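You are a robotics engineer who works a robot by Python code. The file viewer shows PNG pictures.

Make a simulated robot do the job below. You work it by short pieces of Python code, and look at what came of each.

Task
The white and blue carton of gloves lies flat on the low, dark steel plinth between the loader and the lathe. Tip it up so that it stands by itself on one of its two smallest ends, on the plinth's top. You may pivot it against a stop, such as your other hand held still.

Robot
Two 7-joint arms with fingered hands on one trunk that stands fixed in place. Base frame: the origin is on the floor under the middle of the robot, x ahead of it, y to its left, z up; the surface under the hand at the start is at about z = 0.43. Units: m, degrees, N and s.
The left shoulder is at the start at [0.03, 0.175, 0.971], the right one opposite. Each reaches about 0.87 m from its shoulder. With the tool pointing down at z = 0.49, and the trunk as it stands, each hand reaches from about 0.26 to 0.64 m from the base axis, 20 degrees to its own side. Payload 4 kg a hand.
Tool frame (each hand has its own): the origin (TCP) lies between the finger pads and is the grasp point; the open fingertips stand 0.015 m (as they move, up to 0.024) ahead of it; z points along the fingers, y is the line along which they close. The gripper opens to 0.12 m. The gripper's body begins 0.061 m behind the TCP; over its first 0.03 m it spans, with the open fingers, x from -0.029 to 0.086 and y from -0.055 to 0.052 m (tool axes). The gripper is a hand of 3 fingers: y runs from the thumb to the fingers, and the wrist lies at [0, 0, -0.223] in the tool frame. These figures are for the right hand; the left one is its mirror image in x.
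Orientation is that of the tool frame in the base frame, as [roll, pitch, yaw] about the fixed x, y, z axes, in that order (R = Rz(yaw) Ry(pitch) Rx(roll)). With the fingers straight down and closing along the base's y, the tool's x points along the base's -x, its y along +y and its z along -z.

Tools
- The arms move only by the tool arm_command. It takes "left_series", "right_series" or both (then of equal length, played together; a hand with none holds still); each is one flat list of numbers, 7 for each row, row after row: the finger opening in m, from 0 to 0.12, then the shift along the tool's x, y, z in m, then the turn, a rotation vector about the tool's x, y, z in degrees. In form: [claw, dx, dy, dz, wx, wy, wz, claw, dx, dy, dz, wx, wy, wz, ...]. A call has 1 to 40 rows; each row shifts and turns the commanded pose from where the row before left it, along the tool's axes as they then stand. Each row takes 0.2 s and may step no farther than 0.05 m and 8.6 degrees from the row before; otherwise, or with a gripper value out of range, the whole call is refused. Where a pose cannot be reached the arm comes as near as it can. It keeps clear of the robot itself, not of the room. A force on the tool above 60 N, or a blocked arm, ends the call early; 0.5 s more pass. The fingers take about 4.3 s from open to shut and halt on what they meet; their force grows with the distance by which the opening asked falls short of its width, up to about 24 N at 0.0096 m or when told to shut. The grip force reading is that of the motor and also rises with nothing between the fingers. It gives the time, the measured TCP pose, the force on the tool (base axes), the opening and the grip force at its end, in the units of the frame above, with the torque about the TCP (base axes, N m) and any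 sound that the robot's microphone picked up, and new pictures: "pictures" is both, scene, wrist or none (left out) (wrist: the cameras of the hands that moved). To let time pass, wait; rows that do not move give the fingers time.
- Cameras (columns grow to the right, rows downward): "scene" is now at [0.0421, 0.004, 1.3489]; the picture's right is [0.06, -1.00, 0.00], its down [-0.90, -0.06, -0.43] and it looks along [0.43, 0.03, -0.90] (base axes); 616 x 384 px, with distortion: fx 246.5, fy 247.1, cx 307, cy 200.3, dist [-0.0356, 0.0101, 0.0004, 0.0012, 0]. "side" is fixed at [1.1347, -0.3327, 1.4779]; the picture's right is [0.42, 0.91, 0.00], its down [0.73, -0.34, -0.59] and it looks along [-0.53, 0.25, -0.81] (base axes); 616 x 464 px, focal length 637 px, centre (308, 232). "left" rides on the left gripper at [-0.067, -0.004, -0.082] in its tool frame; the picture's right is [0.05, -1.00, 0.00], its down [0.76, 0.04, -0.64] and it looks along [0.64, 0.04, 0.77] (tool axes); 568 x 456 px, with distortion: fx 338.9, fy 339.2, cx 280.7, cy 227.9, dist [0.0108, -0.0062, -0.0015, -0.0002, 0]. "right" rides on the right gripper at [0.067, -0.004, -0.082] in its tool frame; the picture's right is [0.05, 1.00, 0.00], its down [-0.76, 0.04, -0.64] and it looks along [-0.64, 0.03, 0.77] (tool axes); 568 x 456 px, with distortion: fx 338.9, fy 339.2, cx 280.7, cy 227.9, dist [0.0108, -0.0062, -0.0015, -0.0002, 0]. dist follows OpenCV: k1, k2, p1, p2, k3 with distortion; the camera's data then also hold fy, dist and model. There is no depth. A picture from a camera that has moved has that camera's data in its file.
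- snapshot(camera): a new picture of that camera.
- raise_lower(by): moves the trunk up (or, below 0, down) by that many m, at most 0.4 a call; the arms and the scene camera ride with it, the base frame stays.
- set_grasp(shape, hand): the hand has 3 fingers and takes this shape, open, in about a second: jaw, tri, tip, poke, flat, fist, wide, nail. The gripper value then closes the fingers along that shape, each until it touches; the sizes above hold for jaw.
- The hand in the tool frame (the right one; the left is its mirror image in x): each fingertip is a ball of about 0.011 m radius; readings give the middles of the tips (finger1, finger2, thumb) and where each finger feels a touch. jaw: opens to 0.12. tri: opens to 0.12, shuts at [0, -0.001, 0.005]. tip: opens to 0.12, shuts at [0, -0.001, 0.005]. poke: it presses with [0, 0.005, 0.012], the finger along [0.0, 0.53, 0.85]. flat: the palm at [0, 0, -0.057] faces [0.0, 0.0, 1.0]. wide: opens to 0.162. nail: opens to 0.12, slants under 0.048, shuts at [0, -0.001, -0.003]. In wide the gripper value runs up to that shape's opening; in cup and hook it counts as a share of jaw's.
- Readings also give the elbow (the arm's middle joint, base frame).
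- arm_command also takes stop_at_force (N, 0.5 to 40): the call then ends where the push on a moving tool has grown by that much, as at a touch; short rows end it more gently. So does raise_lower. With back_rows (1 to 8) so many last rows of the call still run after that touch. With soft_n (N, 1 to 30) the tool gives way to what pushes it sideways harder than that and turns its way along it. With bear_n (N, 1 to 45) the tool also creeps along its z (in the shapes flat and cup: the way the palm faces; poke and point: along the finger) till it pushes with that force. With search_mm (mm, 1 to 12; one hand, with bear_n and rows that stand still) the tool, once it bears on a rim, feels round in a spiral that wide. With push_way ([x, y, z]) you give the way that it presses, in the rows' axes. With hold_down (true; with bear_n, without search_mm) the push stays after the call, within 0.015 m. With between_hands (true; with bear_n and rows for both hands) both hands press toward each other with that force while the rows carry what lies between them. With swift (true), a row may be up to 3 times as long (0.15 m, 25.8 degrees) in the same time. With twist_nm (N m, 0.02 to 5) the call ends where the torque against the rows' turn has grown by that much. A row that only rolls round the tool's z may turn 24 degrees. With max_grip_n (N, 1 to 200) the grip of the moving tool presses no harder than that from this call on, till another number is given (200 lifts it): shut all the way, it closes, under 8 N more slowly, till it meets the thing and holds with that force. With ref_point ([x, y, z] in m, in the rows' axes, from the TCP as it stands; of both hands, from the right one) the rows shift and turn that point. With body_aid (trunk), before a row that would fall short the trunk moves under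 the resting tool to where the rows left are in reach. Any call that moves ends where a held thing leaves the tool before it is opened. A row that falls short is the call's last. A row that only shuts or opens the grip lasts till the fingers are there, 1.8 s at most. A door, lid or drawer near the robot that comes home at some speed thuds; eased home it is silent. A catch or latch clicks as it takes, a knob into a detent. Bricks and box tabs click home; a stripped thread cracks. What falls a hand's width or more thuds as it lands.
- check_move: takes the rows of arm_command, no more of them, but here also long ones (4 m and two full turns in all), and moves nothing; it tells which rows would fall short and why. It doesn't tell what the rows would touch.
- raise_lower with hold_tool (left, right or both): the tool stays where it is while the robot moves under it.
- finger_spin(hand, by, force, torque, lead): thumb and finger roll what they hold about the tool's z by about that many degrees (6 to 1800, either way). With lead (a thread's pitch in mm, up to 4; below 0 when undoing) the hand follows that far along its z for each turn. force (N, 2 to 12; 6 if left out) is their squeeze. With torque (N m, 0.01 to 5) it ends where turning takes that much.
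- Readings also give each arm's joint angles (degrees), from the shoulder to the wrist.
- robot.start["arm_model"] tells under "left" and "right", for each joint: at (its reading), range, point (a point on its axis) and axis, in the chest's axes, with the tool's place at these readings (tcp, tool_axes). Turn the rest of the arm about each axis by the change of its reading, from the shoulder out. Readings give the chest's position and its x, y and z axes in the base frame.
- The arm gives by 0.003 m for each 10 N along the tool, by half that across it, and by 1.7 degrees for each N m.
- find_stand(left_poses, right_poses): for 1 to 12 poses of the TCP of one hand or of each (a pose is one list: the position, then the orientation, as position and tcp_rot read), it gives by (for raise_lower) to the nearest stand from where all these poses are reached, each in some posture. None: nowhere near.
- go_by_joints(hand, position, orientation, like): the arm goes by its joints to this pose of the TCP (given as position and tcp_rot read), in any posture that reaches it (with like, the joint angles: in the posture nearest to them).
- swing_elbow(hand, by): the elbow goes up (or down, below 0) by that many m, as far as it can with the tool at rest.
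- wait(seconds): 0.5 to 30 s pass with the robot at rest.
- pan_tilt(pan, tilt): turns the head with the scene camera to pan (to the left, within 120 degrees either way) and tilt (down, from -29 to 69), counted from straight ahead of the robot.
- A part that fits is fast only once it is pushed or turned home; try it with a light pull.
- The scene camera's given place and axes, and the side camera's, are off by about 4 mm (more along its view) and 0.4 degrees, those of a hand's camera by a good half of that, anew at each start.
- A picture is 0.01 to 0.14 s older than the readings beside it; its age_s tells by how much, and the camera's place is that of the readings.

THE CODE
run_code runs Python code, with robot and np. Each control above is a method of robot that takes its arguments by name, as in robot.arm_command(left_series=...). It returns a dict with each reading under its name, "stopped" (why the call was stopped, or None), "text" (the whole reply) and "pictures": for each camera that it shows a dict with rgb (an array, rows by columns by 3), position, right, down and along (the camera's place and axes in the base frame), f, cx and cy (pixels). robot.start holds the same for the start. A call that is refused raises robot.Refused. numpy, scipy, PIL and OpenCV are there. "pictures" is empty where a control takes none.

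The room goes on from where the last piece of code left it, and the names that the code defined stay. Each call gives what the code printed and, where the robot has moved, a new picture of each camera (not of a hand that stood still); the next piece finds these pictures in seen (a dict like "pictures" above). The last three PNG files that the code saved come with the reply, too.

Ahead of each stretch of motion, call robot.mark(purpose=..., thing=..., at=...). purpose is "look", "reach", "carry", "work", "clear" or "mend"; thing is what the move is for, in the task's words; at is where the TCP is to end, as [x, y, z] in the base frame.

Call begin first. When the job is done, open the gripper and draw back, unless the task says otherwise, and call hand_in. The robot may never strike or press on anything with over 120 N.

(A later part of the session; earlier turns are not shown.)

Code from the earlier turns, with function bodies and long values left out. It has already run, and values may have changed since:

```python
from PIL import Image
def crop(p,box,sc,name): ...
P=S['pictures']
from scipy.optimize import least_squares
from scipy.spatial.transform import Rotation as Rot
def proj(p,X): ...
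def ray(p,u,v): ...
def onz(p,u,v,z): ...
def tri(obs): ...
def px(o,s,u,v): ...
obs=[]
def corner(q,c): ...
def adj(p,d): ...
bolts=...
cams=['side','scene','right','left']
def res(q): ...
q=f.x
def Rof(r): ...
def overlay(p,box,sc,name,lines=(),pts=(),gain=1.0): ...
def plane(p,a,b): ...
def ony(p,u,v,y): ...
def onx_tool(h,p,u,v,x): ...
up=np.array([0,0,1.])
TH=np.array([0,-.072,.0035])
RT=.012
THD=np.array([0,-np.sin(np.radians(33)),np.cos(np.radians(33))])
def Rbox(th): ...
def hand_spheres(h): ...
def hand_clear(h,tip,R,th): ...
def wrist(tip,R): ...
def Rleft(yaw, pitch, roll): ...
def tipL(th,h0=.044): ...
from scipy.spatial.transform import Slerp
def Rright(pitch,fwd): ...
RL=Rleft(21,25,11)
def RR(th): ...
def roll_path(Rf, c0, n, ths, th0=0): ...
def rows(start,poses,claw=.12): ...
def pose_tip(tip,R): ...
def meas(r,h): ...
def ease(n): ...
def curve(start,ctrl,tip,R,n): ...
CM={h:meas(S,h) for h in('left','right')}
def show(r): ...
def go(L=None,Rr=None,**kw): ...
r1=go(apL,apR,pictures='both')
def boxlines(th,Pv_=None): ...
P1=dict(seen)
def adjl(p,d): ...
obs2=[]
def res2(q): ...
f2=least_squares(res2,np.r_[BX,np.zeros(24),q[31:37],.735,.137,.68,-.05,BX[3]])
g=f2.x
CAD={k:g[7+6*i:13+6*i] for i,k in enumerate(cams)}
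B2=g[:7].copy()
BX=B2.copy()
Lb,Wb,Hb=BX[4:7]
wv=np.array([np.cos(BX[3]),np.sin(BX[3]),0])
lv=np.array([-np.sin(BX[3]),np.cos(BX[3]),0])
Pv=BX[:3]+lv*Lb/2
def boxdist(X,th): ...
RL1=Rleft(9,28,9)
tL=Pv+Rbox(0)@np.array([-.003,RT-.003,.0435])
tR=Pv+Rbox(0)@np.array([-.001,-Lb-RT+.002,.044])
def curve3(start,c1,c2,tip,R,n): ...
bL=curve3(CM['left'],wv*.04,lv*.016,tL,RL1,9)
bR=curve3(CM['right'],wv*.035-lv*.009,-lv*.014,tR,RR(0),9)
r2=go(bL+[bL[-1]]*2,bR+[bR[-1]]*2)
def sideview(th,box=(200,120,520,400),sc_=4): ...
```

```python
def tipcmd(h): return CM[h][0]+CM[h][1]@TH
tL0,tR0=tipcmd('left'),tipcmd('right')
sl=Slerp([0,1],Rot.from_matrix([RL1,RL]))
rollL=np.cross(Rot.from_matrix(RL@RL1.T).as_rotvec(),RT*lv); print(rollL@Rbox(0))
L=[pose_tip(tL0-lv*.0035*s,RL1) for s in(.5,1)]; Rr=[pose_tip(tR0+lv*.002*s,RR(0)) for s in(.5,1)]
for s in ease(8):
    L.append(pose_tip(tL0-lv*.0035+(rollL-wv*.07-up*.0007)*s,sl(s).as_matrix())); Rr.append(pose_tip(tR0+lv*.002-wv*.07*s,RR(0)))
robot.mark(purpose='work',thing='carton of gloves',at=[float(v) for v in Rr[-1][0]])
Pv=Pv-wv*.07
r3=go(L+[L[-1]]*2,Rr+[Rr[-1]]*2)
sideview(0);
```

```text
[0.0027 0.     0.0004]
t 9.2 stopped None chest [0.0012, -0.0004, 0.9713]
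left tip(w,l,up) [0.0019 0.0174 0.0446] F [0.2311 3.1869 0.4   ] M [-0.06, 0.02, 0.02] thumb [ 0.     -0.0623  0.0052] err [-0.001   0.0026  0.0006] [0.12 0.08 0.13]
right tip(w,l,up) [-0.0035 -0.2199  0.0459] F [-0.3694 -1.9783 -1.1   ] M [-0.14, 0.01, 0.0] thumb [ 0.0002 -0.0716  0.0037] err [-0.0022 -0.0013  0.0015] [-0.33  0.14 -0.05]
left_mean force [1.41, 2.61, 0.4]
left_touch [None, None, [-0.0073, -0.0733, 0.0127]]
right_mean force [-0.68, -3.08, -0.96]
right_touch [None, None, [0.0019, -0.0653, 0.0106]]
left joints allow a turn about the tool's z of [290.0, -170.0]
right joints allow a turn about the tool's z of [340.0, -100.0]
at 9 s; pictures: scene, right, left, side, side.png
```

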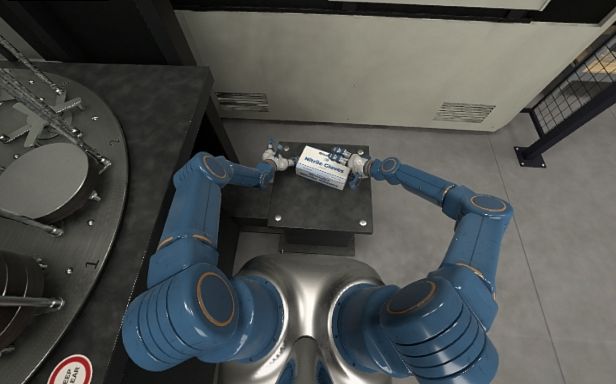

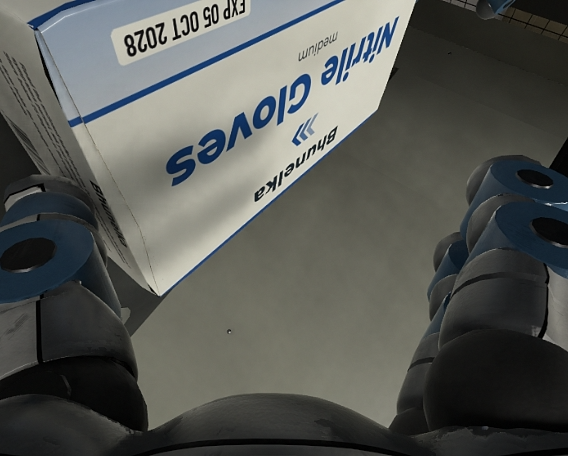

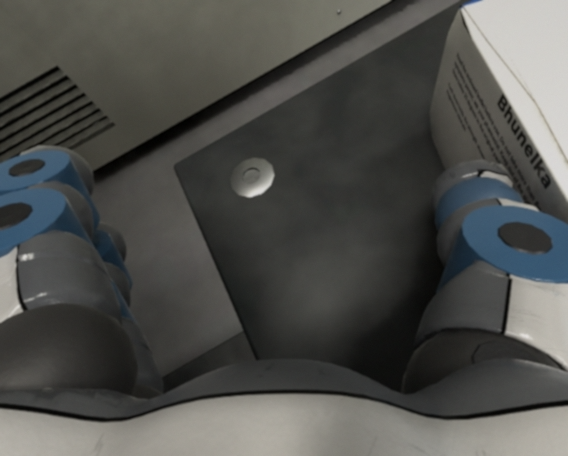

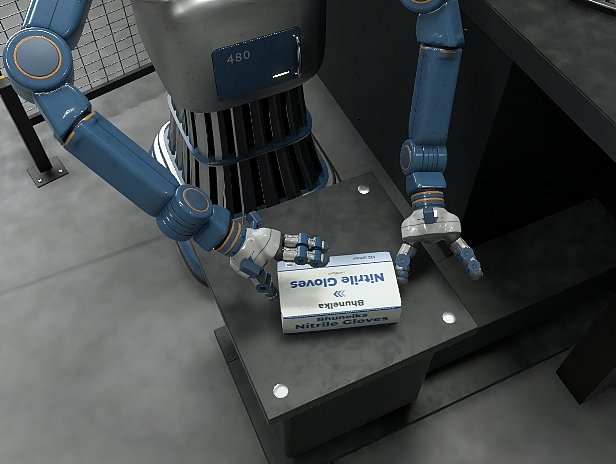

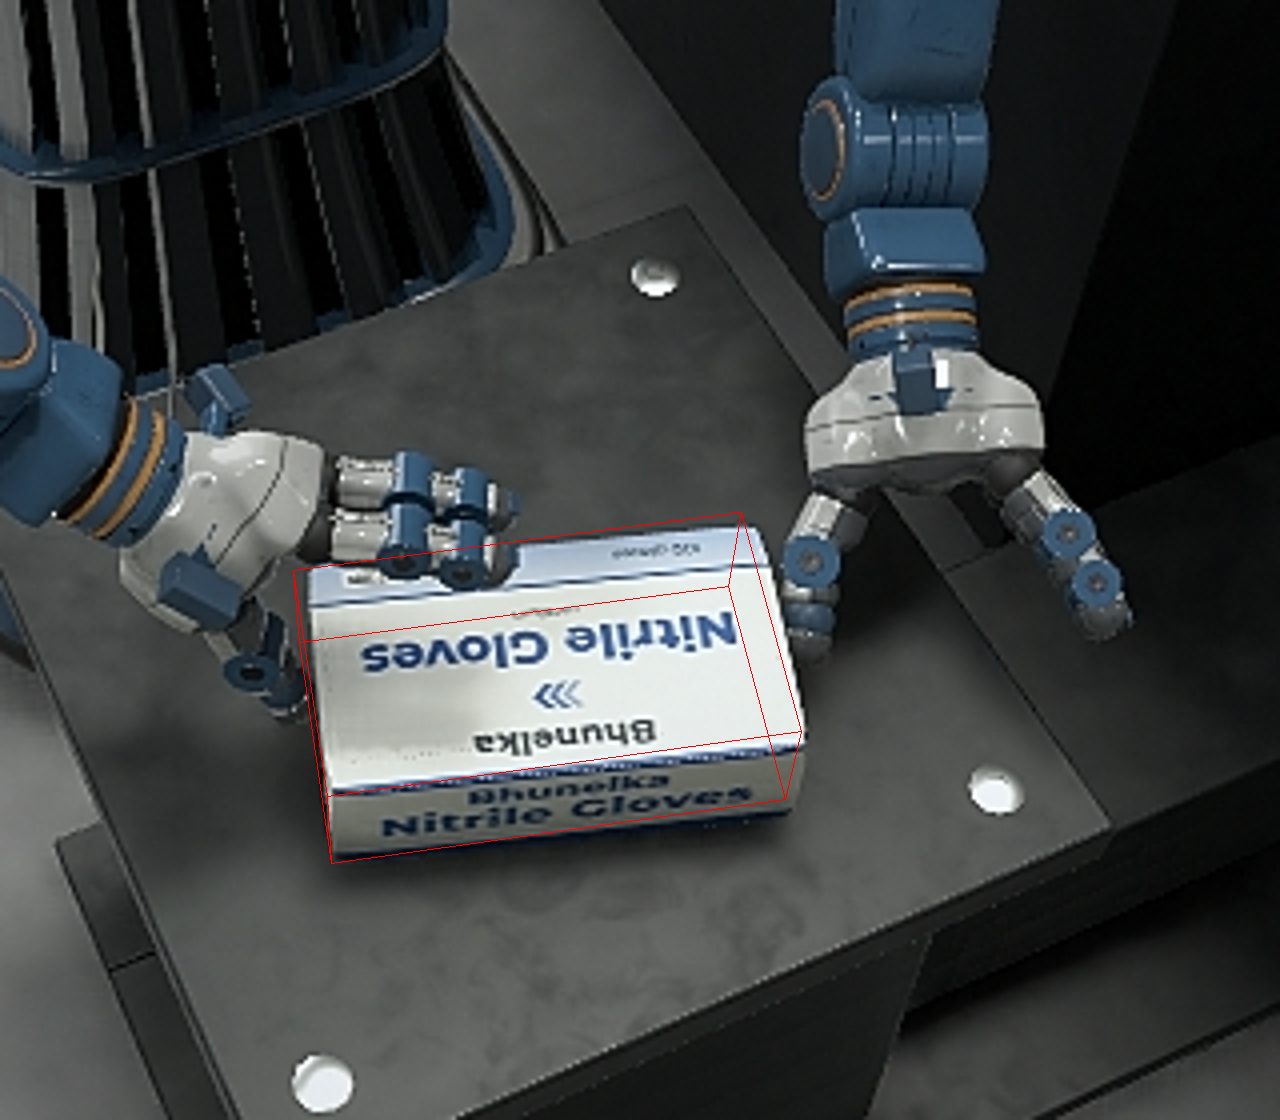

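```python
sd=adjl(P['side'],CAD['side'])
o3=[((-1,-1,1),(304,568)),((1,-1,1),(755,526)),((1,1,1),(808,744)),((-1,1,1),(329,796)),((-1,1,0),(333,862)),((1,1,0),(792,815))]
def r3f(v):
    b=BX.copy(); b[[0,1,3]]=v
    return np.concatenate([proj(sd,corner(b,c))[0]-px((200,120),4,*uv) for c,uv in o3])
f3=least_squares(r3f,[.61,-.035,BX[3]]); BX[[0,1,3]]=f3.x; print(f3.x,np.degrees(f3.x[2]),f3.fun)
wv=np.array([np.cos(BX[3]),np.sin(BX[3]),0]); lv=np.array([-np.sin(BX[3]),np.cos(BX[3]),0]); Pv=BX[:3]+lv*Lb/2
show(r3)
cR0=Rbox(0).T@(tipcmd('right')-Pv); cLc=Rbox(0).T@(tipcmd('left')-Pv); print(cR0,cLc)
p,R=meas(r3,'left'); cL0=Rbox(0).T@(p+R@np.array(r3['left_fingertips'][2])-Pv); offL=Rbox(0)@(cLc-cL0); print(cL0,cLc-cL0)
Pv0=Pv.copy()
def adv(t): return np.interp(t,[0,.5,4,30,60],[0,.0012,.002,.004,.005])
def planR(ths): return [pose_tip(Pv0+lv*adv(t)+Rbox(t)@c,RR(t)) for t,c in zip(ths,roll_path(RR,cR0,[0,-1,0],ths))]
def planL(ths): return [pose_tip(Pv0+lv*np.interp(t,[0,4,30,60],[0,0,.003,.008])+offL+Rbox(t)@c,RL) for t,c in zip(ths,roll_path(lambda t:RL,cL0,[0,1,0],ths))]
robot.mark(purpose='work',thing='carton of gloves',at=[float(v) for v in planR([30,60,90])[-1][0]])
pre=robot.snapshot(camera='right')['pictures']['right']
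ths=[.5,1.5,3,4]
r4=go(planL(ths),planR(ths)); Pv=Pv0+lv*adv(4)
sideview(4);
pr=robot.snapshot(camera='right')['pictures']['right']; overlay(adjl(pr,CAD['right']),(0,0,568,456),2,'right.png',boxlines(4))
```

```text
[ 0.6126 -0.0349 -0.3156] -18.082067031481415 [ 0.2591  0.1242  0.1579 -0.4594 -0.236   0.4401 -0.0222 -0.0614  0.1673  0.1838 -0.3129 -0.2212]
t 9.2 stopped None chest [0.0012, -0.0004, 0.9713]
left tip(w,l,up) [-0.0061  0.0143  0.0446] F [0.1145 3.1933 0.4   ] M [-0.06, 0.02, 0.02] thumb [ 0.     -0.0623  0.0052] err [-0.0011  0.0026  0.0006] [0.12 0.08 0.13]
right tip(w,l,up) [-0.0029 -0.223   0.0459] F [-0.2969 -1.9904 -1.1   ] M [-0.14, 0.01, 0.0] thumb [ 0.0002 -0.0716  0.0037] err [-0.0021 -0.0013  0.0015] [-0.34  0.13 -0.05]
left_mean force [1.41, 2.61, 0.4]
left_touch [None, None, [-0.0073, -0.0733, 0.0127]]
right_mean force [-0.68, -3.08, -0.96]
right_touch [None, None, [0.0019, -0.0653, 0.0106]]
left joints allow a turn about the tool's z of [290.0, -170.0]
right joints allow a turn about the tool's z of [340.0, -100.0]
[-0.0004 -0.2218  0.044 ] [-0.0079  0.0023  0.0432]
[-0.0061  0.0143  0.0446] [-0.0018 -0.012  -0.0014]
t 10.3 stopped None chest [0.0013, -0.0004, 0.9713]
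left tip(w,l,up) [-0.0045  0.0172  0.0413] F [-0.5199  2.8809 -0.4   ] M [0.0, -0.02, 0.04] thumb [ 0.0004 -0.061   0.0071] err [-0.001   0.001  -0.0014] [ 0.17  0.17 -0.07]
right tip(w,l,up) [-0.0004 -0.2205  0.0589] F [ 0.5509 -2.976  -1.6   ] M [-0.14, 0.04, 0.01] thumb [-0.0003 -0.0735  0.0022] err [ 0.0003 -0.0021  0.0003] [-0.2   0.23  0.05]
left_touch [None, None, [-0.007, -0.0721, 0.0114]]
right_touch [None, None, [0.0019, -0.0671, 0.01]]
left joints allow a turn about the tool's z of [290.0, -160.0]
right joints allow a turn about the tool's z of [340.0, -110.0]
at 10 s; pictures: scene, right, side, side.png, right.png
```

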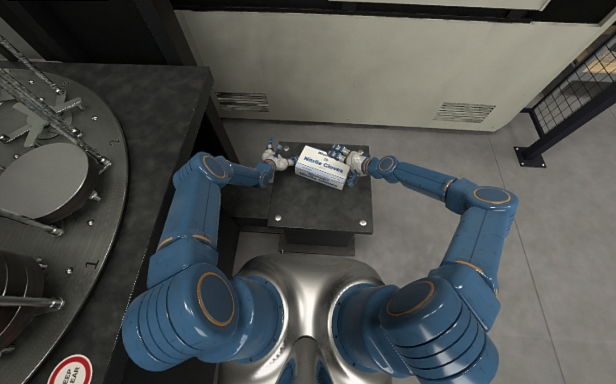

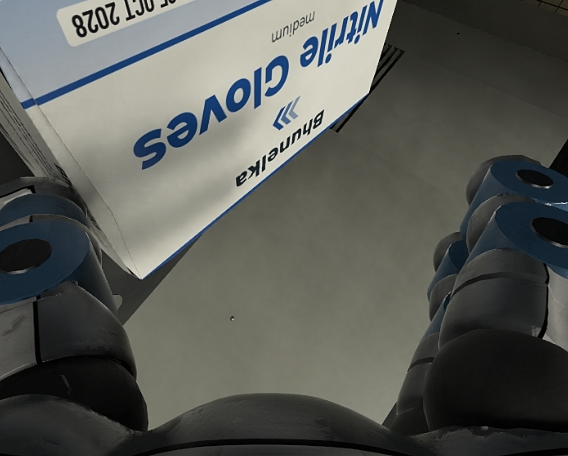

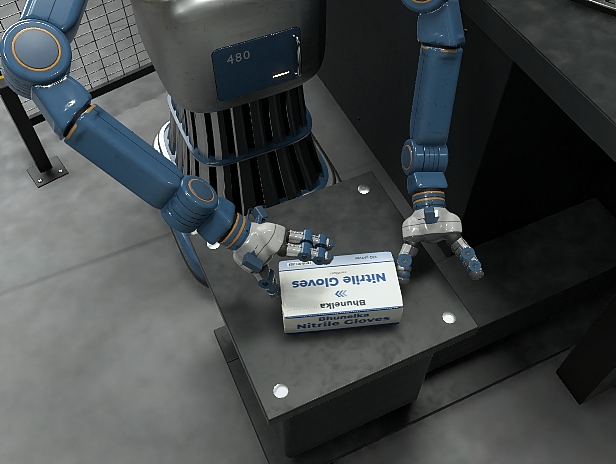

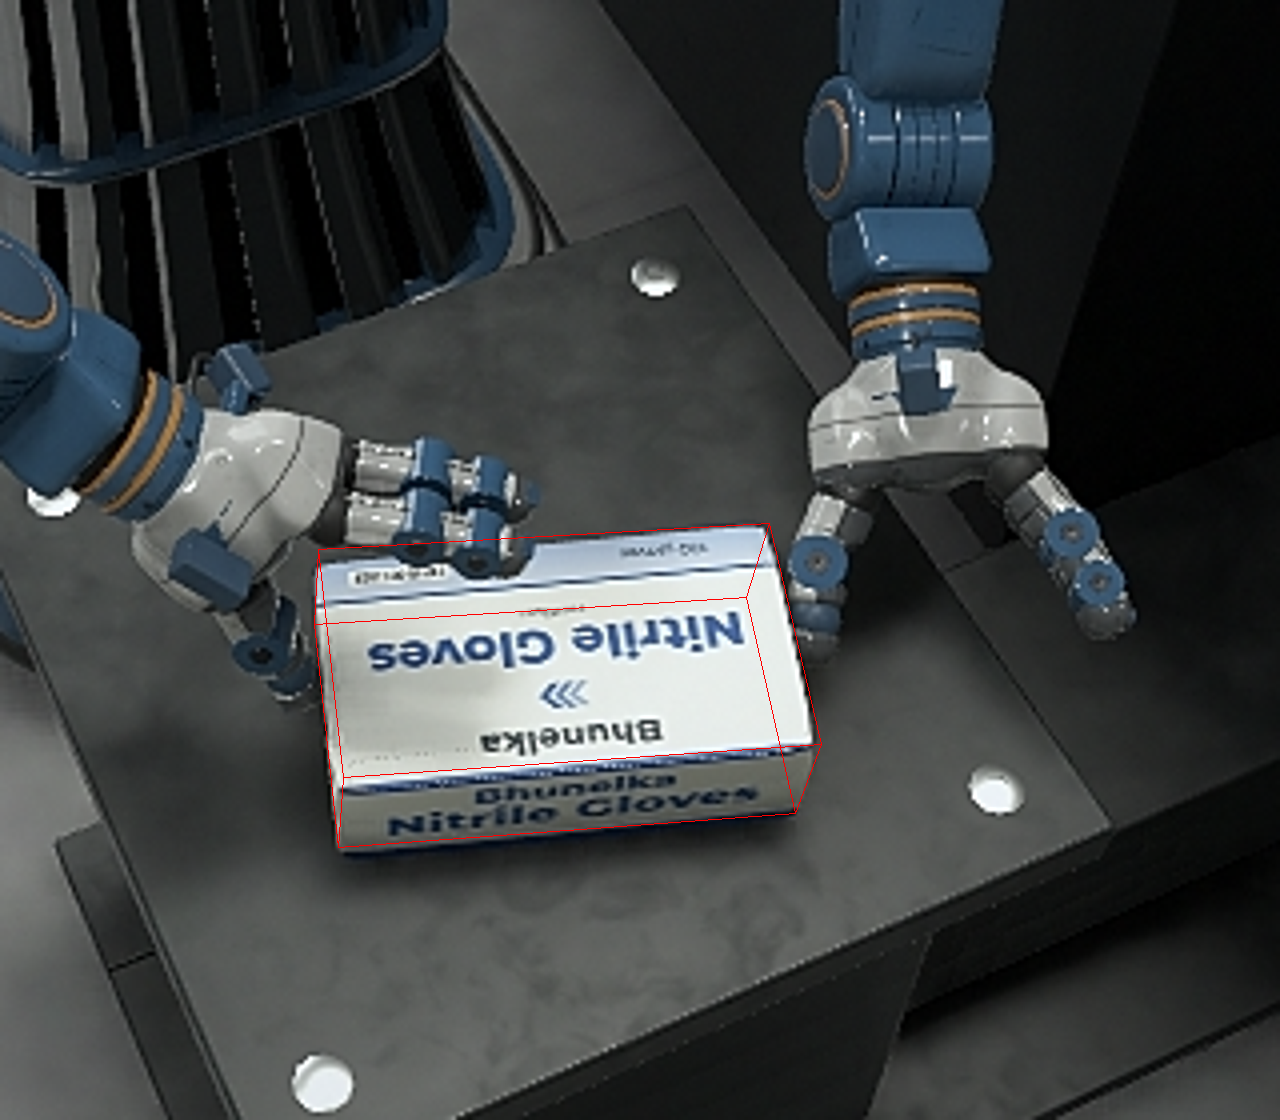

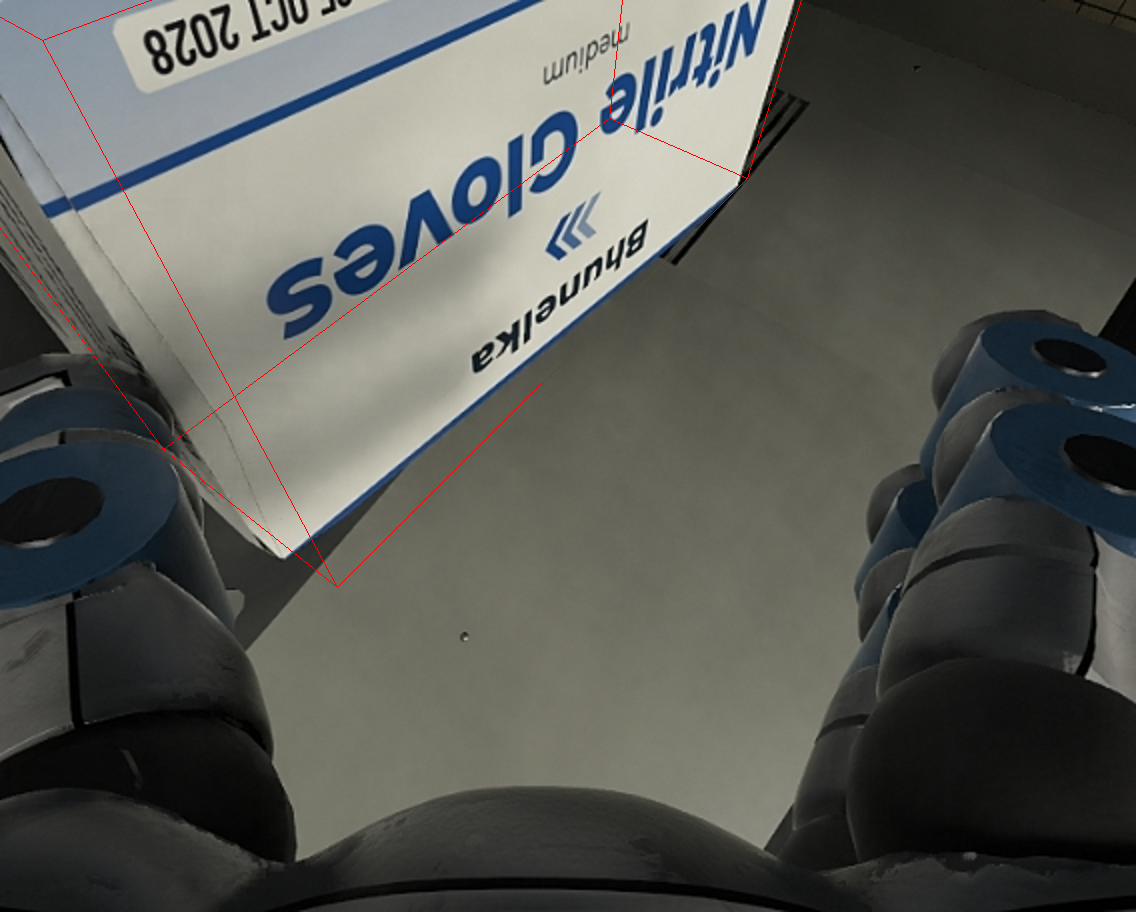

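```python
r5=robot.wait(seconds=1.0); show(r5); print(r5['text'])
pr2=robot.snapshot(camera='right')['pictures']['right']
im=np.hstack([pre['rgb'][:340,:420],pr['rgb'][:340,:420],pr2['rgb'][:340,:420]]); Image.fromarray(im).save('cmp.png')
for t in(0,1,2,3,4):
    print(t,proj(adjl(pr,CAD['right']),Pv+Rbox(t)@np.array([Wb/2,-Lb,Hb])))
print('pre',proj(adjl(pre,CAD['right']),Pv0+Rbox(0)@np.array([Wb/2,-Lb,Hb])))
overlay(adjl(pr2,CAD['right']),(0,0,568,456),2,'right.png',boxlines(0))
sideview(0,(250,230,440,360),6);
```

```text
t 11.3 stopped None chest [0.0013, -0.0005, 0.9713]
left tip(w,l,up) [-0.005   0.0157  0.0416] F [0.3997 3.2864 0.1   ] M [0.05, -0.05, 0.06] thumb [ 0.0005 -0.0612  0.0061] err [-0.0008  0.0016 -0.0013] [0.29 0.11 0.2 ]
right tip(w,l,up) [ 0.     -0.2215  0.06  ] F [-0.6287 -4.5183 -1.    ] M [-0.22, 0.11, -0.01] thumb [-0.0007 -0.0719  0.0027] err [ 0.0003 -0.0023  0.0004] [-0.3   0.25  0.03]
left_mean force [1.35, 3.64, -0.37]
left_touch [None, None, [-0.0078, -0.0732, 0.0108]]
right_mean force [-1.49, -4.01, -1.43]
right_touch [None, None, [0.0014, -0.0664, 0.0097]]
time: 11.3
left_position: [0.667, 0.1398, 0.487]
left_tcp_rot: [157.3, 62.6, 134.1]
left_contact_force: [1.4, 3.0, 0.1]
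left_mean force: [1.35, 3.64, -0.37]
left_moment: [0.05, -0.05, 0.06]
left_opening: 0.1173
left_gripper_force: 0.0
left_shape: jaw
left_fingertips: [[-0.0147, 0.071, 0.0053], [0.0152, 0.0714, 0.0051], [0.0005, -0.0612, 0.0061]]
left_touch: [-, -, [-0.0078, -0.0732, 0.0108]]
left_joint angles: [26.3, 99.0, 10.0, 58.2, -47.8, -36.2, 67.9]
left_elbow: [0.3238, 0.2735, 0.8457]
right_position: [0.5896, -0.1016, 0.5488]
right_tcp_rot: [128.2, 9.5, 149.8]
right_contact_force: [-2.0, -4.1, -1.0]
right_mean force: [-1.49, -4.01, -1.43]
right_moment: [-0.22, 0.11, -0.01]
right_opening: 0.1199
right_gripper_force: 0.1
right_shape: jaw
right_fingertips: [[0.0155, 0.0698, 0.0049], [-0.0147, 0.0702, 0.0052], [-0.0007, -0.0719, 0.0027]]
right_touch: [-, -, [0.0014, -0.0664, 0.0097]]
right_joint angles: [48.4, 91.4, 44.2, 79.3, -39.6, 9.6, -81.3]
right_elbow: [0.2692, -0.3814, 0.8615]
trunk travel left (down, up): [-0.033, 0.507]
chest position: [0.0013, -0.0005, 0.9713]
chest axes: [[1.0, -0.0001, -0.0006], [0.0001, 1.0, 0.0001], [0.0006, -0.0001, 1.0]]
head pan, tilt: [3.7, 64.7]
0 [[139.7748 281.5435]]
1 [[146.7092 284.5651]]
2 [[153.7831 287.4907]]
3 [[160.9914 290.3163]]
4 [[168.3282 293.038 ]]
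pre [[159.9111 293.9578]]
at 11 s; pictures: scene, side, cmp.png, right.png, side.png
```

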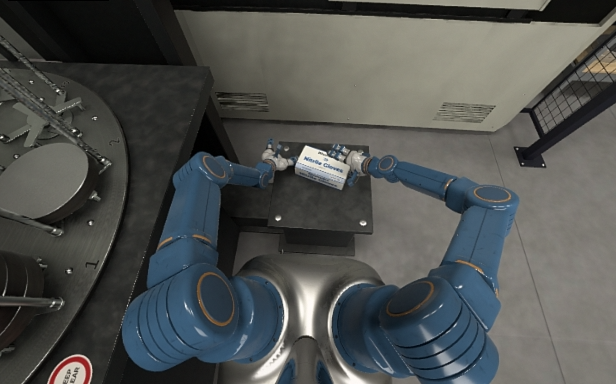

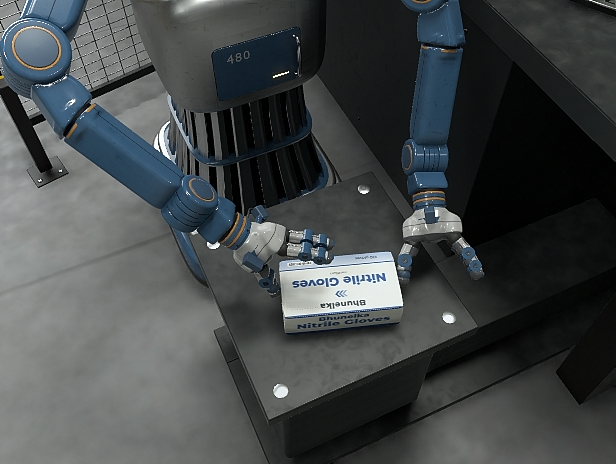

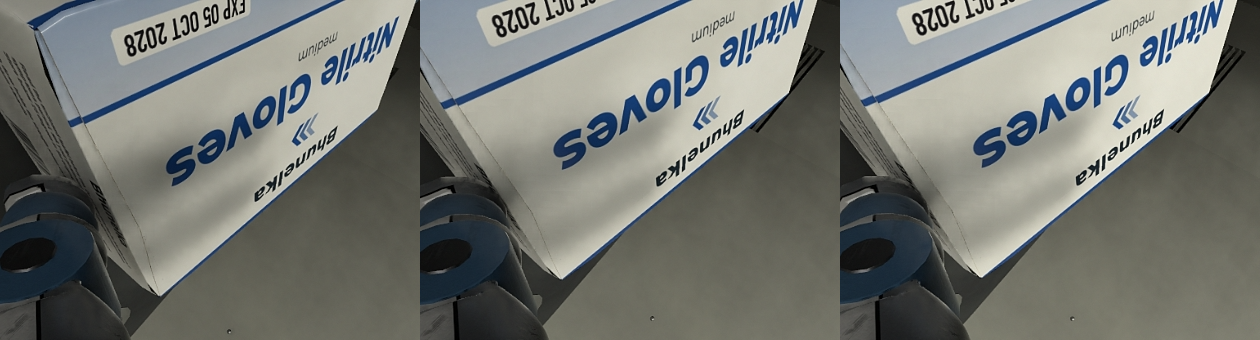

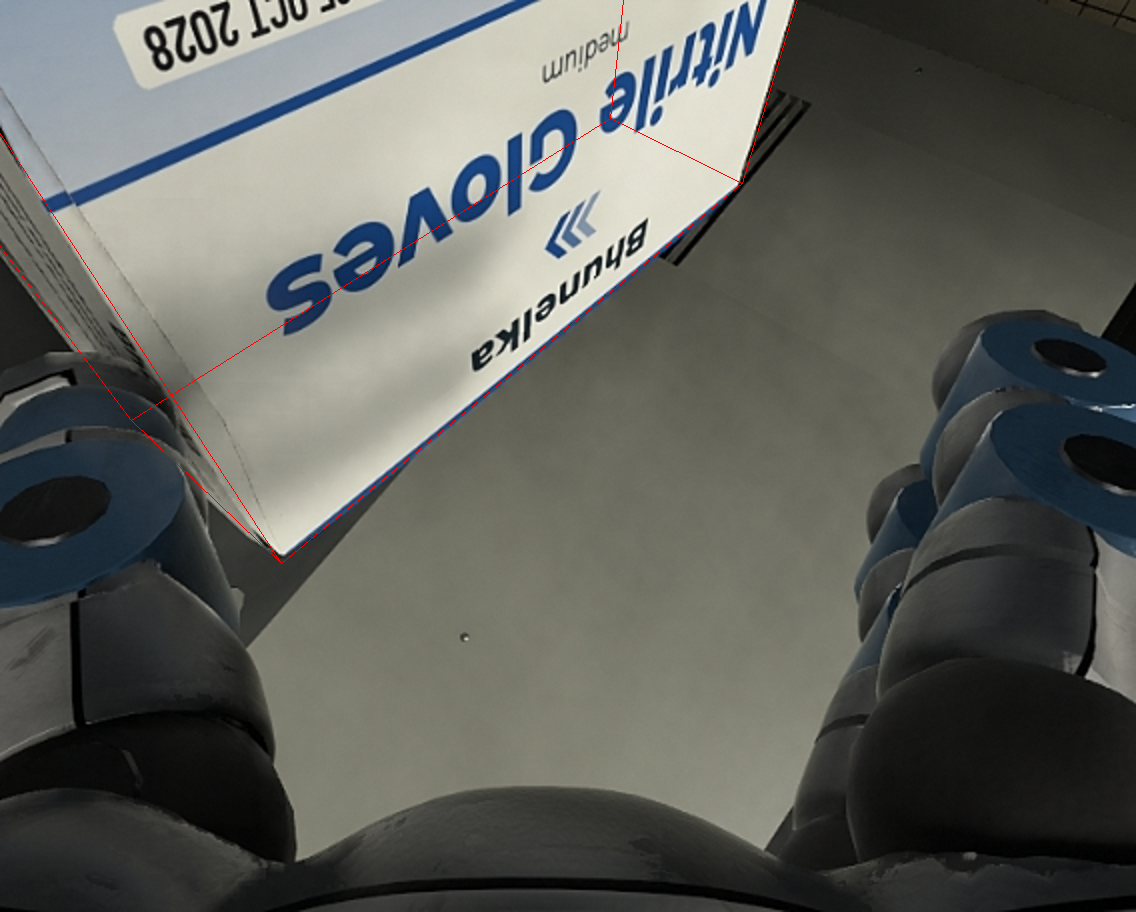

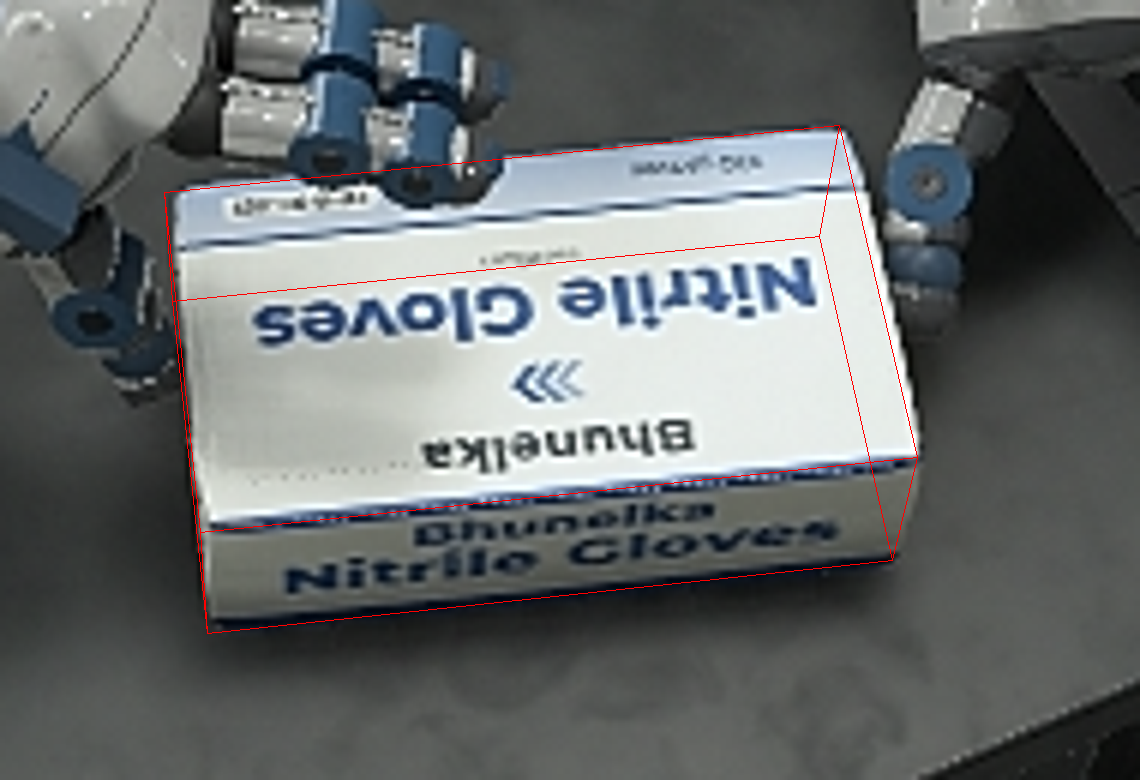

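```python
Pv=Pv+lv*.0012
_hs=hand_spheres
def hand_spheres(h,_hs=_hs):
    m=1 if h=='right' else -1
    return np.vstack([_hs(h),[-m*.042,0,-.10,.02]])
DOR=np.array([0,-np.cos(np.radians(33)),-np.sin(np.radians(33))])
def Rleft2(yaw,pitch,roll):
    # yaw (from w toward -l) and pitch of the line wrist -> thumb tip, roll about that line
    a=TH-np.array([0,0,-.223]); a/=np.linalg.norm(a); T=np.c_[[1,0,0],np.cross(a,[1,0,0]),a]
    y,p=np.radians([yaw,pitch]); z=np.cos(p)*(np.cos(y)*wv-np.sin(y)*lv)-np.sin(p)*up
    yy=np.cross(up,z); yy/=np.linalg.norm(yy)
    return np.c_[np.cross(yy,z),yy,z]@Rot.from_euler('z',roll,degrees=True).as_matrix()@T.T
for yaw in(25,32,38):
  for pitch in(24,30):
    for roll in(65,80,95):
        R=Rleft2(yaw,pitch,roll); d=R@THD; t0=tipL(0)+wv*.008; t6=tipL(60)+wv*.008+lv*.005
        print(yaw,pitch,roll,'reach',np.round([np.linalg.norm(wrist(t,R)-[.03,.175,.971]) for t in(t0,t6)],3),'n.e',round(-(R@DOR)@lv,2),'slope',round(np.degrees(np.arctan2(-d[2],-d@lv))),np.round(hand_clear('left',t0,R,0),3),np.round(hand_clear('left',t6,R,60),3),round(np.degrees(Rot.from_matrix(R@RL.T).magnitude())))
```

```text
25 24 65 reach [0.614 0.648] n.e 0.12 slope 55 [0.027 0.065 0.282] [0.024 0.039 0.328] 64
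25 24 80 reach [0.614 0.648] n.e -0.11 slope 60 [0.025 0.067 0.282] [0.02  0.04  0.328] 79
25 24 95 reach [0.614 0.648] n.e -0.34 slope 64 [0.022 0.067 0.282] [0.018 0.041 0.328] 94
25 30 65 reach [0.606 0.639] n.e 0.09 slope 60 [0.028 0.071 0.274] [0.02  0.044 0.32 ] 64
25 30 80 reach [0.606 0.639] n.e -0.15 slope 64 [0.026 0.072 0.274] [0.013 0.045 0.32 ] 79
25 30 95 reach [0.606 0.639] n.e -0.38 slope 69 [0.023 0.072 0.274] [0.018 0.046 0.32 ] 94
32 24 65 reach [0.631 0.665] n.e 0.03 slope 50 [0.032 0.065 0.3  ] [0.028 0.039 0.346] 67
32 24 80 reach [0.631 0.665] n.e -0.19 slope 55 [0.029 0.067 0.3  ] [0.026 0.04  0.346] 82
32 24 95 reach [0.631 0.665] n.e -0.41 slope 58 [0.026 0.067 0.3  ] [0.023 0.041 0.346] 97
32 30 65 reach [0.622 0.655] n.e -0.01 slope 56 [0.032 0.071 0.292] [0.028 0.044 0.337] 68
32 30 80 reach [0.622 0.655] n.e -0.23 slope 60 [0.03  0.072 0.292] [0.022 0.045 0.337] 83
32 30 95 reach [0.622 0.655] n.e -0.45 slope 64 [0.027 0.072 0.292] [0.02  0.046 0.337] 98
38 24 65 reach [0.646 0.681] n.e -0.05 slope 47 [0.036 0.065 0.314] [0.031 0.039 0.36 ] 71
38 24 80 reach [0.646 0.681] n.e -0.25 slope 51 [0.033 0.067 0.314] [0.029 0.04  0.36 ] 85
38 24 95 reach [0.646 0.681] n.e -0.46 slope 54 [0.03  0.067 0.314] [0.027 0.041 0.36 ] 100
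38 30 65 reach [0.637 0.671] n.e -0.09 slope 53 [0.035 0.071 0.305] [0.032 0.044 0.35 ] 71
38 30 80 reach [0.637 0.671] n.e -0.3 slope 56 [0.033 0.072 0.305] [0.029 0.045 0.35 ] 86
38 30 95 reach [0.637 0.671] n.e -0.5 slope 60 [0.03  0.072 0.305] [0.019 0.046 0.35 ] 101
at 11 s; pictures: none, as the robot has not moved
```

```python
RL2=Rleft2(22,28,63); d=RL2@THD; print('n.e',-(RL2@DOR)@lv,'slope',np.degrees(np.arctan2(-d[2],-d@lv)))
KN=np.array([0,-.053,-.0255]); BS=np.array([0,-.034,-.055])
SEG=np.array([np.r_[TH+(KN-TH)*s,RT+.0005*s] for s in np.linspace(0,1,70)]+[np.r_[KN+(BS-KN)*s,.013] for s in np.linspace(0,1,20)])
def stop_path(tip0,R,th0,th1):
    # thumb-tip path that keeps a sticking contact while the carton turns about its edge
    tip=tip0.copy(); T=np.linspace(th0,th1,int(abs(th1-th0)*4)+2); out=[tip.copy()]; con=[]
    for a,b in zip(T[:-1],T[1:]):
        X=tip+(SEG[:,:3]-TH)@R.T; i=np.argmin(boxdist(X,a)-SEG[:,3])
        c=np.clip(Rbox(a).T@(X[i]-Pv),[-Wb/2,-Lb,0],[Wb/2,0,Hb]); con.append(c)
        tip=tip+(Rbox(b)-Rbox(a))@c; out.append(tip.copy())
    out=np.array(out)-tip0
    return (lambda t:np.array([np.interp(t,T,out[:,k]) for k in range(3)])),np.array(con)
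tl=Pv+Rbox(0)@np.array([.002,RT,.049]); fL,con=stop_path(tl,RL2,0,62)
for t in(0,15,30,45,60): print(t,Rbox(0).T@(tl+fL(t)-Pv),con[min(t*4,len(con)-1)],np.linalg.norm(wrist(tl+fL(t),RL2)-[.03,.175,.971]),np.round(hand_clear('left',tl+fL(t),RL2,t),3))
tr=Pv+Rbox(0)@np.array([-.002,-Lb-RT,.0435])
tL0,tR0=tipcmd('left'),tipcmd('right'); B=Rbox(0)
a0,b0=B.T@(tL0-tl),B.T@(tR0-tr); print(a0,b0)
n=12; e=ease(n); sl=Slerp([0,1],Rot.from_matrix([CM['left'][1],RL2])); sr=Slerp([0,1],Rot.from_matrix([CM['right'][1],RR(0)]))
gl=[-.005,.001,.005,.007,.007,.007,.007,.006,.004,.001,-.002,-.004]
gr=[b0[1]*.6,-.001,-.003,-.004,-.004,-.004,-.004,-.003,-.002,0,.002,.003]
hr=[.9,.8,.65,.48,.32,.18,.08,.02,0,0,0,0]
L=[pose_tip(tl+B@np.array([a0[0]*(1-s),g_,a0[2]*(1-s)]),sl(s).as_matrix()) for s,g_ in zip(e,gl)]
Rr=[pose_tip(tr+B@np.array([b0[0]*k,g_,b0[2]*k]),sr(s).as_matrix()) for s,g_,k in zip(e,gr,hr)]
ck=robot.check_move(left_series=rows(CM['left'],L+[pose_tip(tl+fL(t),RL2) for t in(15,30,45,62)])); print(ck['text'])
if 'every row is in reach' in ck['text']:
    robot.mark(purpose='mend',thing='carton of gloves',at=[float(v) for v in Rr[-1][0]])
    r6=go(L+[L[-1]]*3,Rr+[Rr[-1]]*3); sideview(0)
```

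```text
n.e 0.16714583941875819 slope 59.53195662793748
0 [0.002 0.012 0.049] [0.002 0.    0.049] 0.5983042836701852 [0.029 0.074 0.269]
15 [0.002  0.0251 0.0473] [0.002  0.     0.0521] 0.6034751769990149 [0.026 0.072 0.282]
30 [0.002  0.0381 0.0418] [-0.0051  0.      0.0636] 0.6111875752814104 [0.025 0.067 0.294]
45 [0.002  0.0513 0.0317] [-0.0051  0.      0.0636] 0.6221449067183613 [0.025 0.056 0.307]
60 [0.002  0.0614 0.0186] [-0.0051  0.      0.0636] 0.6342001021719604 [0.021 0.043 0.316]
[-0.0099 -0.0097 -0.0061] [0.0015 0.0033 0.0152]
every row is in reach
left fingertips at the last pose, as now bent (base frame): [[0.716, 0.151, 0.582], [0.729, 0.175, 0.57], [0.673, 0.13, 0.457]]
t 14.9 stopped None chest [0.0012, -0.0004, 0.9713]
left tip(w,l,up) [0.0004 0.0125 0.0497] F [-0.1939  4.4601 -0.2   ] M [0.32, -0.06, -0.09] thumb [ 0.0001 -0.0711  0.0029] err [-0.0013  0.0033  0.    ] [0.64 0.   0.09]
right tip(w,l,up) [-0.0038 -0.225   0.0442] F [ 0.6362 -4.5261 -1.5   ] M [-0.2, 0.05, -0.01] thumb [ 0.     -0.0731  0.0018] err [-0.0013 -0.003   0.0004] [-0.28 -0.08 -0.14]
left_mean force [1.22, 5.16, -0.07]
left_touch [None, None, [-0.0063, -0.0841, 0.0099]]
right_mean force [-1.5, -3.75, 0.88]
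right_touch [None, None, [0.0012, -0.0665, 0.0104]]
left joints allow a turn about the tool's z of [240.0, -150.0]
right joints allow a turn about the tool's z of [340.0, -110.0]
at 15 s; pictures: scene, right, left, side, side.png
```

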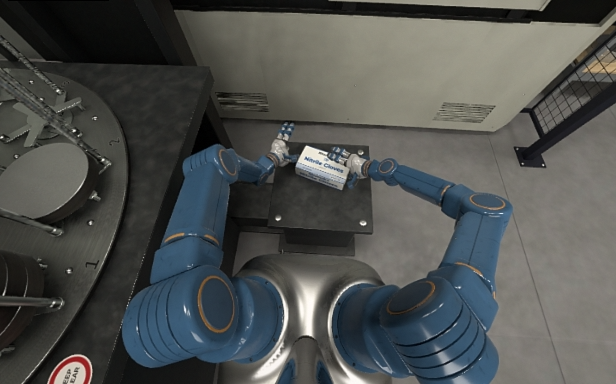

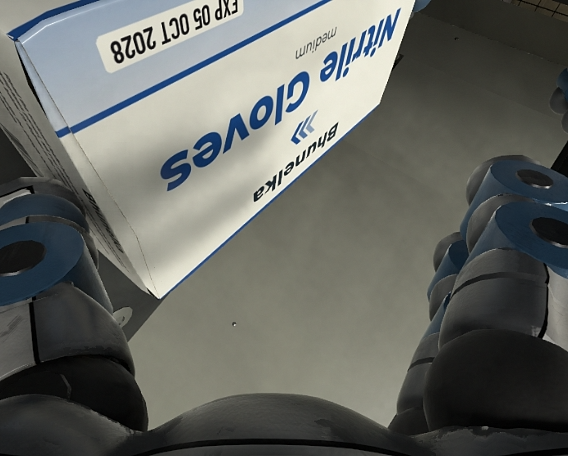

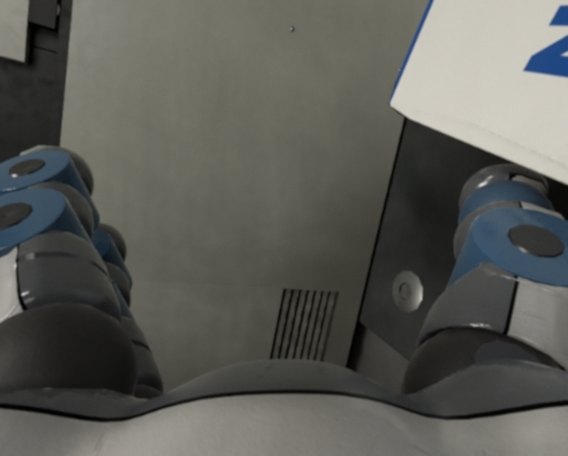

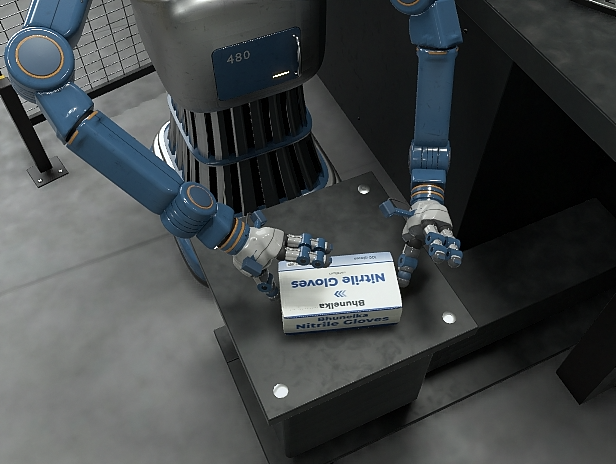

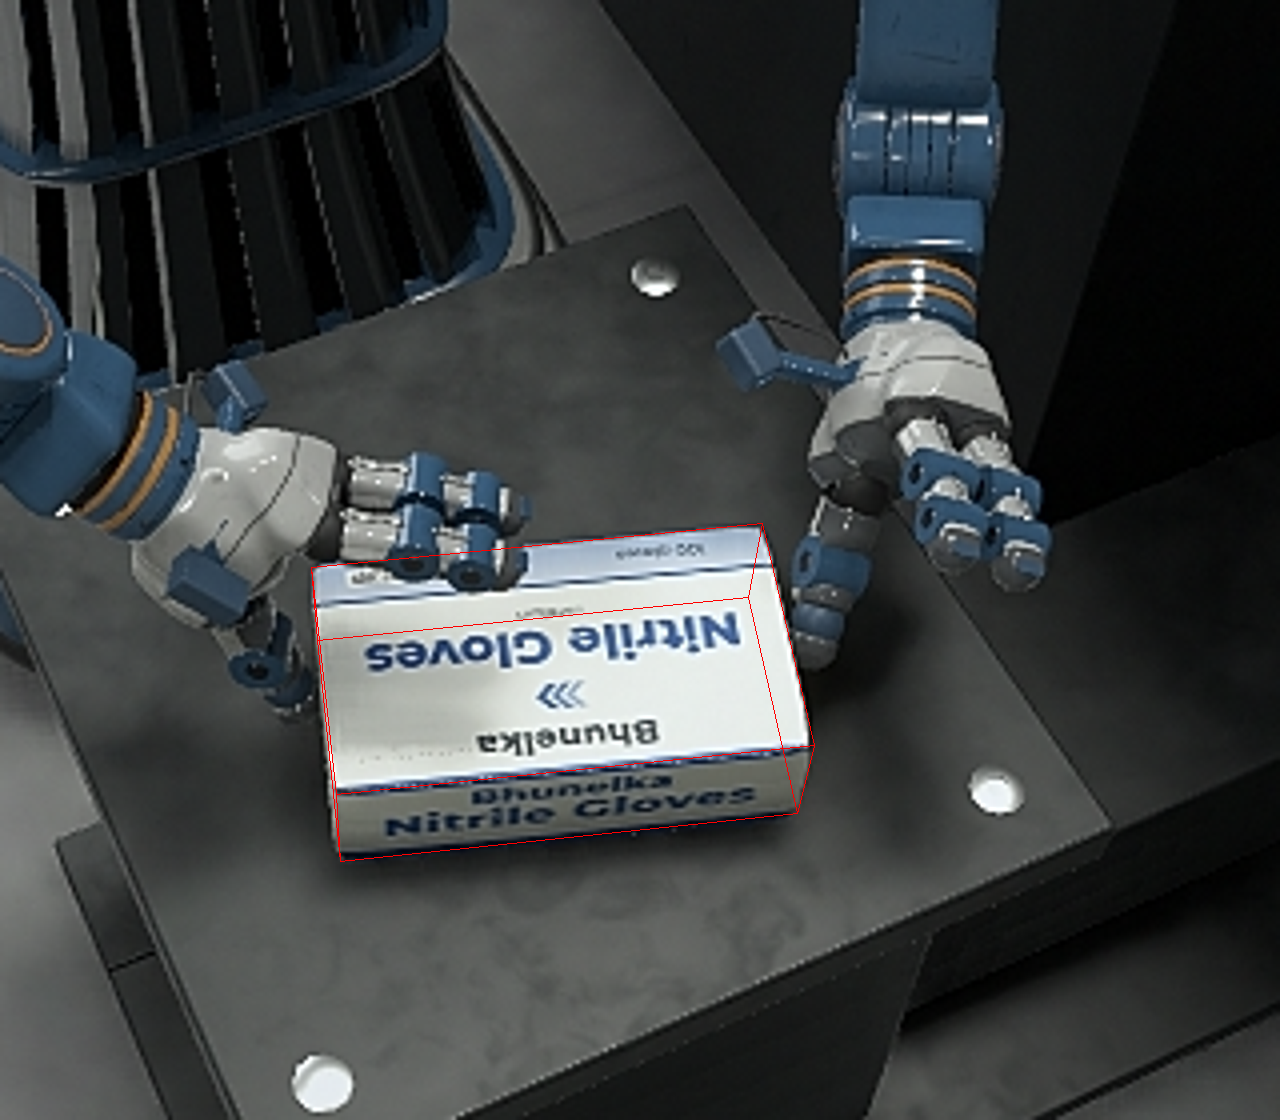

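```python
def sq(r):
    k='mean force' if 'left_mean force' in r and 'right_mean force' in r else 'contact_force'
    return np.array(r['left_'+k])@Rbox(0),np.array(r['right_'+k])@Rbox(0)
def RR(th): return Rot.from_euler('z',B2[3]-BX[3]).as_matrix()@Rright(38+12*th/90,15+8*th/90) if False else Rright(38+12*th/90,15+8*th/90)
robot.mark(purpose='work',thing='carton of gloves',at=[float(v) for v in pose_tip(Pv+Rbox(90)@np.array([0,-Lb-RT,.028]),RR(90))[0]])
tL0,tR0=tipcmd('left'),tipcmd('right')
ss=(.4,.8,1,1,1)
r7=go([pose_tip(tL0-lv*.003*s,RL2) for s in ss],[pose_tip(tR0+lv*.0035*s,RR(0)) for s in ss])
print(sq(r7))
```

```text
t 16.1 stopped None chest [0.0014, -0.0004, 0.9713]
left tip(w,l,up) [0.0071 0.0122 0.055 ] F [-0.5373  5.1895 -2.7   ] M [0.45, -0.22, -0.01] thumb [ 0.0001 -0.0632  0.0063] err [-0.0001  0.0036 -0.0009] [1.05 0.04 0.05]
right tip(w,l,up) [-0.0025 -0.2218  0.0441] F [ 0.1512 -6.2624 -1.    ] M [-0.36, 0.16, -0.02] thumb [-0.0005 -0.0727  0.003 ] err [-0.0007 -0.0039  0.0002] [-0.74  0.12 -0.02]
left_mean force [2.05, 6.26, -2.11]
left_touch [None, None, [-0.0074, -0.0726, 0.0149]]
right_mean force [-2.33, -6.46, -0.02]
right_touch [None, None, [0.0016, -0.0658, 0.0101]]
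left joints allow a turn about the tool's z of [240.0, -150.0]
right joints allow a turn about the tool's z of [340.0, -110.0]
(array([ 0.0058,  6.5871, -2.11  ]), array([-0.2099, -6.8641, -0.02  ]))
at 16 s; pictures: scene, side
```

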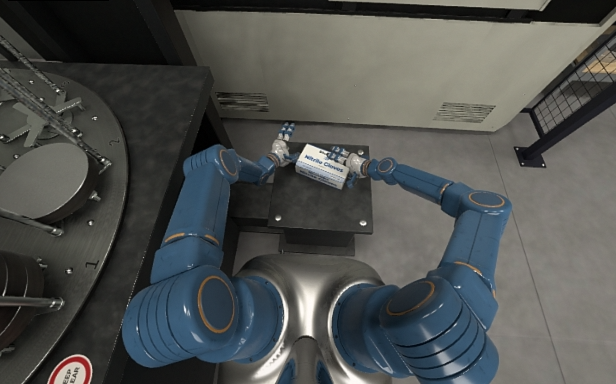

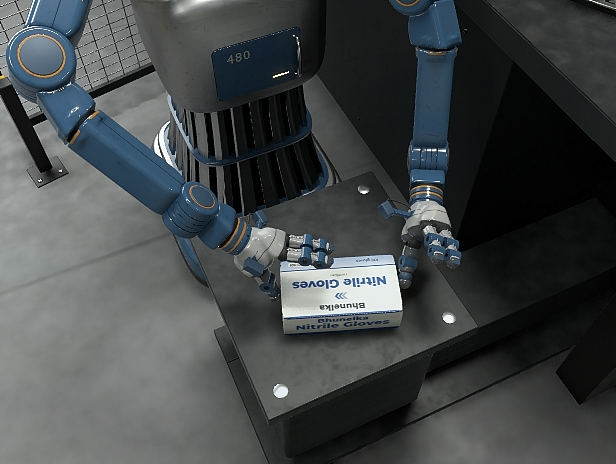

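```python
for nm,r in(('2',r2),('3',r3),('5',r5),('6',r6),('7',r7)):
    for h in('left','right'):
        p,R=meas(r,h); F=R.T@np.array(r[h+'_mean force']); c=np.array(r[h+'_touch'][2])
        print(nm,h,'F tool',F,'tip',np.array(r[h+'_fingertips'][2])-TH,'tau knuckle %.3f base %.3f'%(np.cross(c-KN,F)[0],np.cross(c-BS,F)[0]),'open',r[h+'_opening'],'M',R.T@np.array(r[h+'_moment']),np.cross(c,F))
print(RL2.T@Rbox(0))
sideview(0,(250,210,480,360),5)
for h in('left','right'):
    pp=robot.snapshot(camera=h)['pictures'][h]; overlay(adjl(pp,CAD[h]),(0,0,568,456),2,h+'.png',boxlines(0),gain=1.4)
```

```text
2 left F tool [ 0.1262  2.9236 -0.3874] tip [-0.0002  0.0014  0.0006] tau knuckle -0.091 base -0.170 open 0.1197 M [-0.0651  0.0367  0.0039] [ 0.0042 -0.0014 -0.0094]
2 right F tool [-0.4172 -1.156  -1.9506] tip [-0.0002 -0.0001 -0.0004] tau knuckle 0.068 base 0.139 open 0.1197 M [ 0.1619 -0.0056 -0.0159] [ 0.1422  0.0008 -0.0309]
3 left F tool [0.0496 2.9873 0.184 ] tip [0.     0.0097 0.0017] tau knuckle -0.118 base -0.209 open 0.1173 M [ 0.008  -0.0043 -0.0657] [-0.0514  0.002  -0.0182]
3 right F tool [-0.6779 -2.7052 -1.7587] tip [0.0002 0.0004 0.0002] tau knuckle 0.119 base 0.233 open 0.1198 M [ 0.1268 -0.0183 -0.0574] [ 0.1435 -0.0038 -0.0494]
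5 left F tool [1.0991 3.7393 0.1373] tip [0.0005 0.0108 0.0026] tau knuckle -0.139 base -0.251 open 0.1173 M [-0.0858 -0.0125  0.0329] [-0.0504  0.0129  0.0513]
5 right F tool [-0.4833 -3.8097 -2.3659] tip [-0.0007  0.0001 -0.0008] tau knuckle 0.166 base 0.323 open 0.1199 M [ 0.2438  0.0144 -0.0312] [ 0.1941 -0.0014 -0.0374]
6 left F tool [ 4.7792  1.6217 -1.6273] tip [ 0.0001  0.0009 -0.0006] tau knuckle -0.007 base -0.024 open 0.118 M [0.1172 0.0253 0.3158] [0.1208 0.0371 0.3917]
6 right F tool [-0.7175 -1.806  -3.6483] tip [ 0.     -0.0011 -0.0017] tau knuckle 0.114 base 0.237 open 0.1193 M [ 0.1971 -0.017  -0.0588] [ 0.2614 -0.0031 -0.0499]
7 left F tool [ 6.8274  0.3192 -1.0614] tip [0.0001 0.0088 0.0028] tau knuckle 0.008 base 0.019 open 0.1175 M [0.0074 0.1086 0.489 ] [0.0723 0.0939 0.4933]
7 right F tool [-1.1817 -4.3115 -5.213 ] tip [-0.0005 -0.0007 -0.0005] tau knuckle 0.220 base 0.446 open 0.1199 M [ 0.39    0.0089 -0.0585] [ 0.3866 -0.0036 -0.0847]
[[ 0.1362  0.906  -0.4008]
 [ 0.2837  0.352   0.892 ]
 [ 0.9492 -0.2352 -0.2091]]
at 16 s; pictures: side.png, left.png, right.png
```

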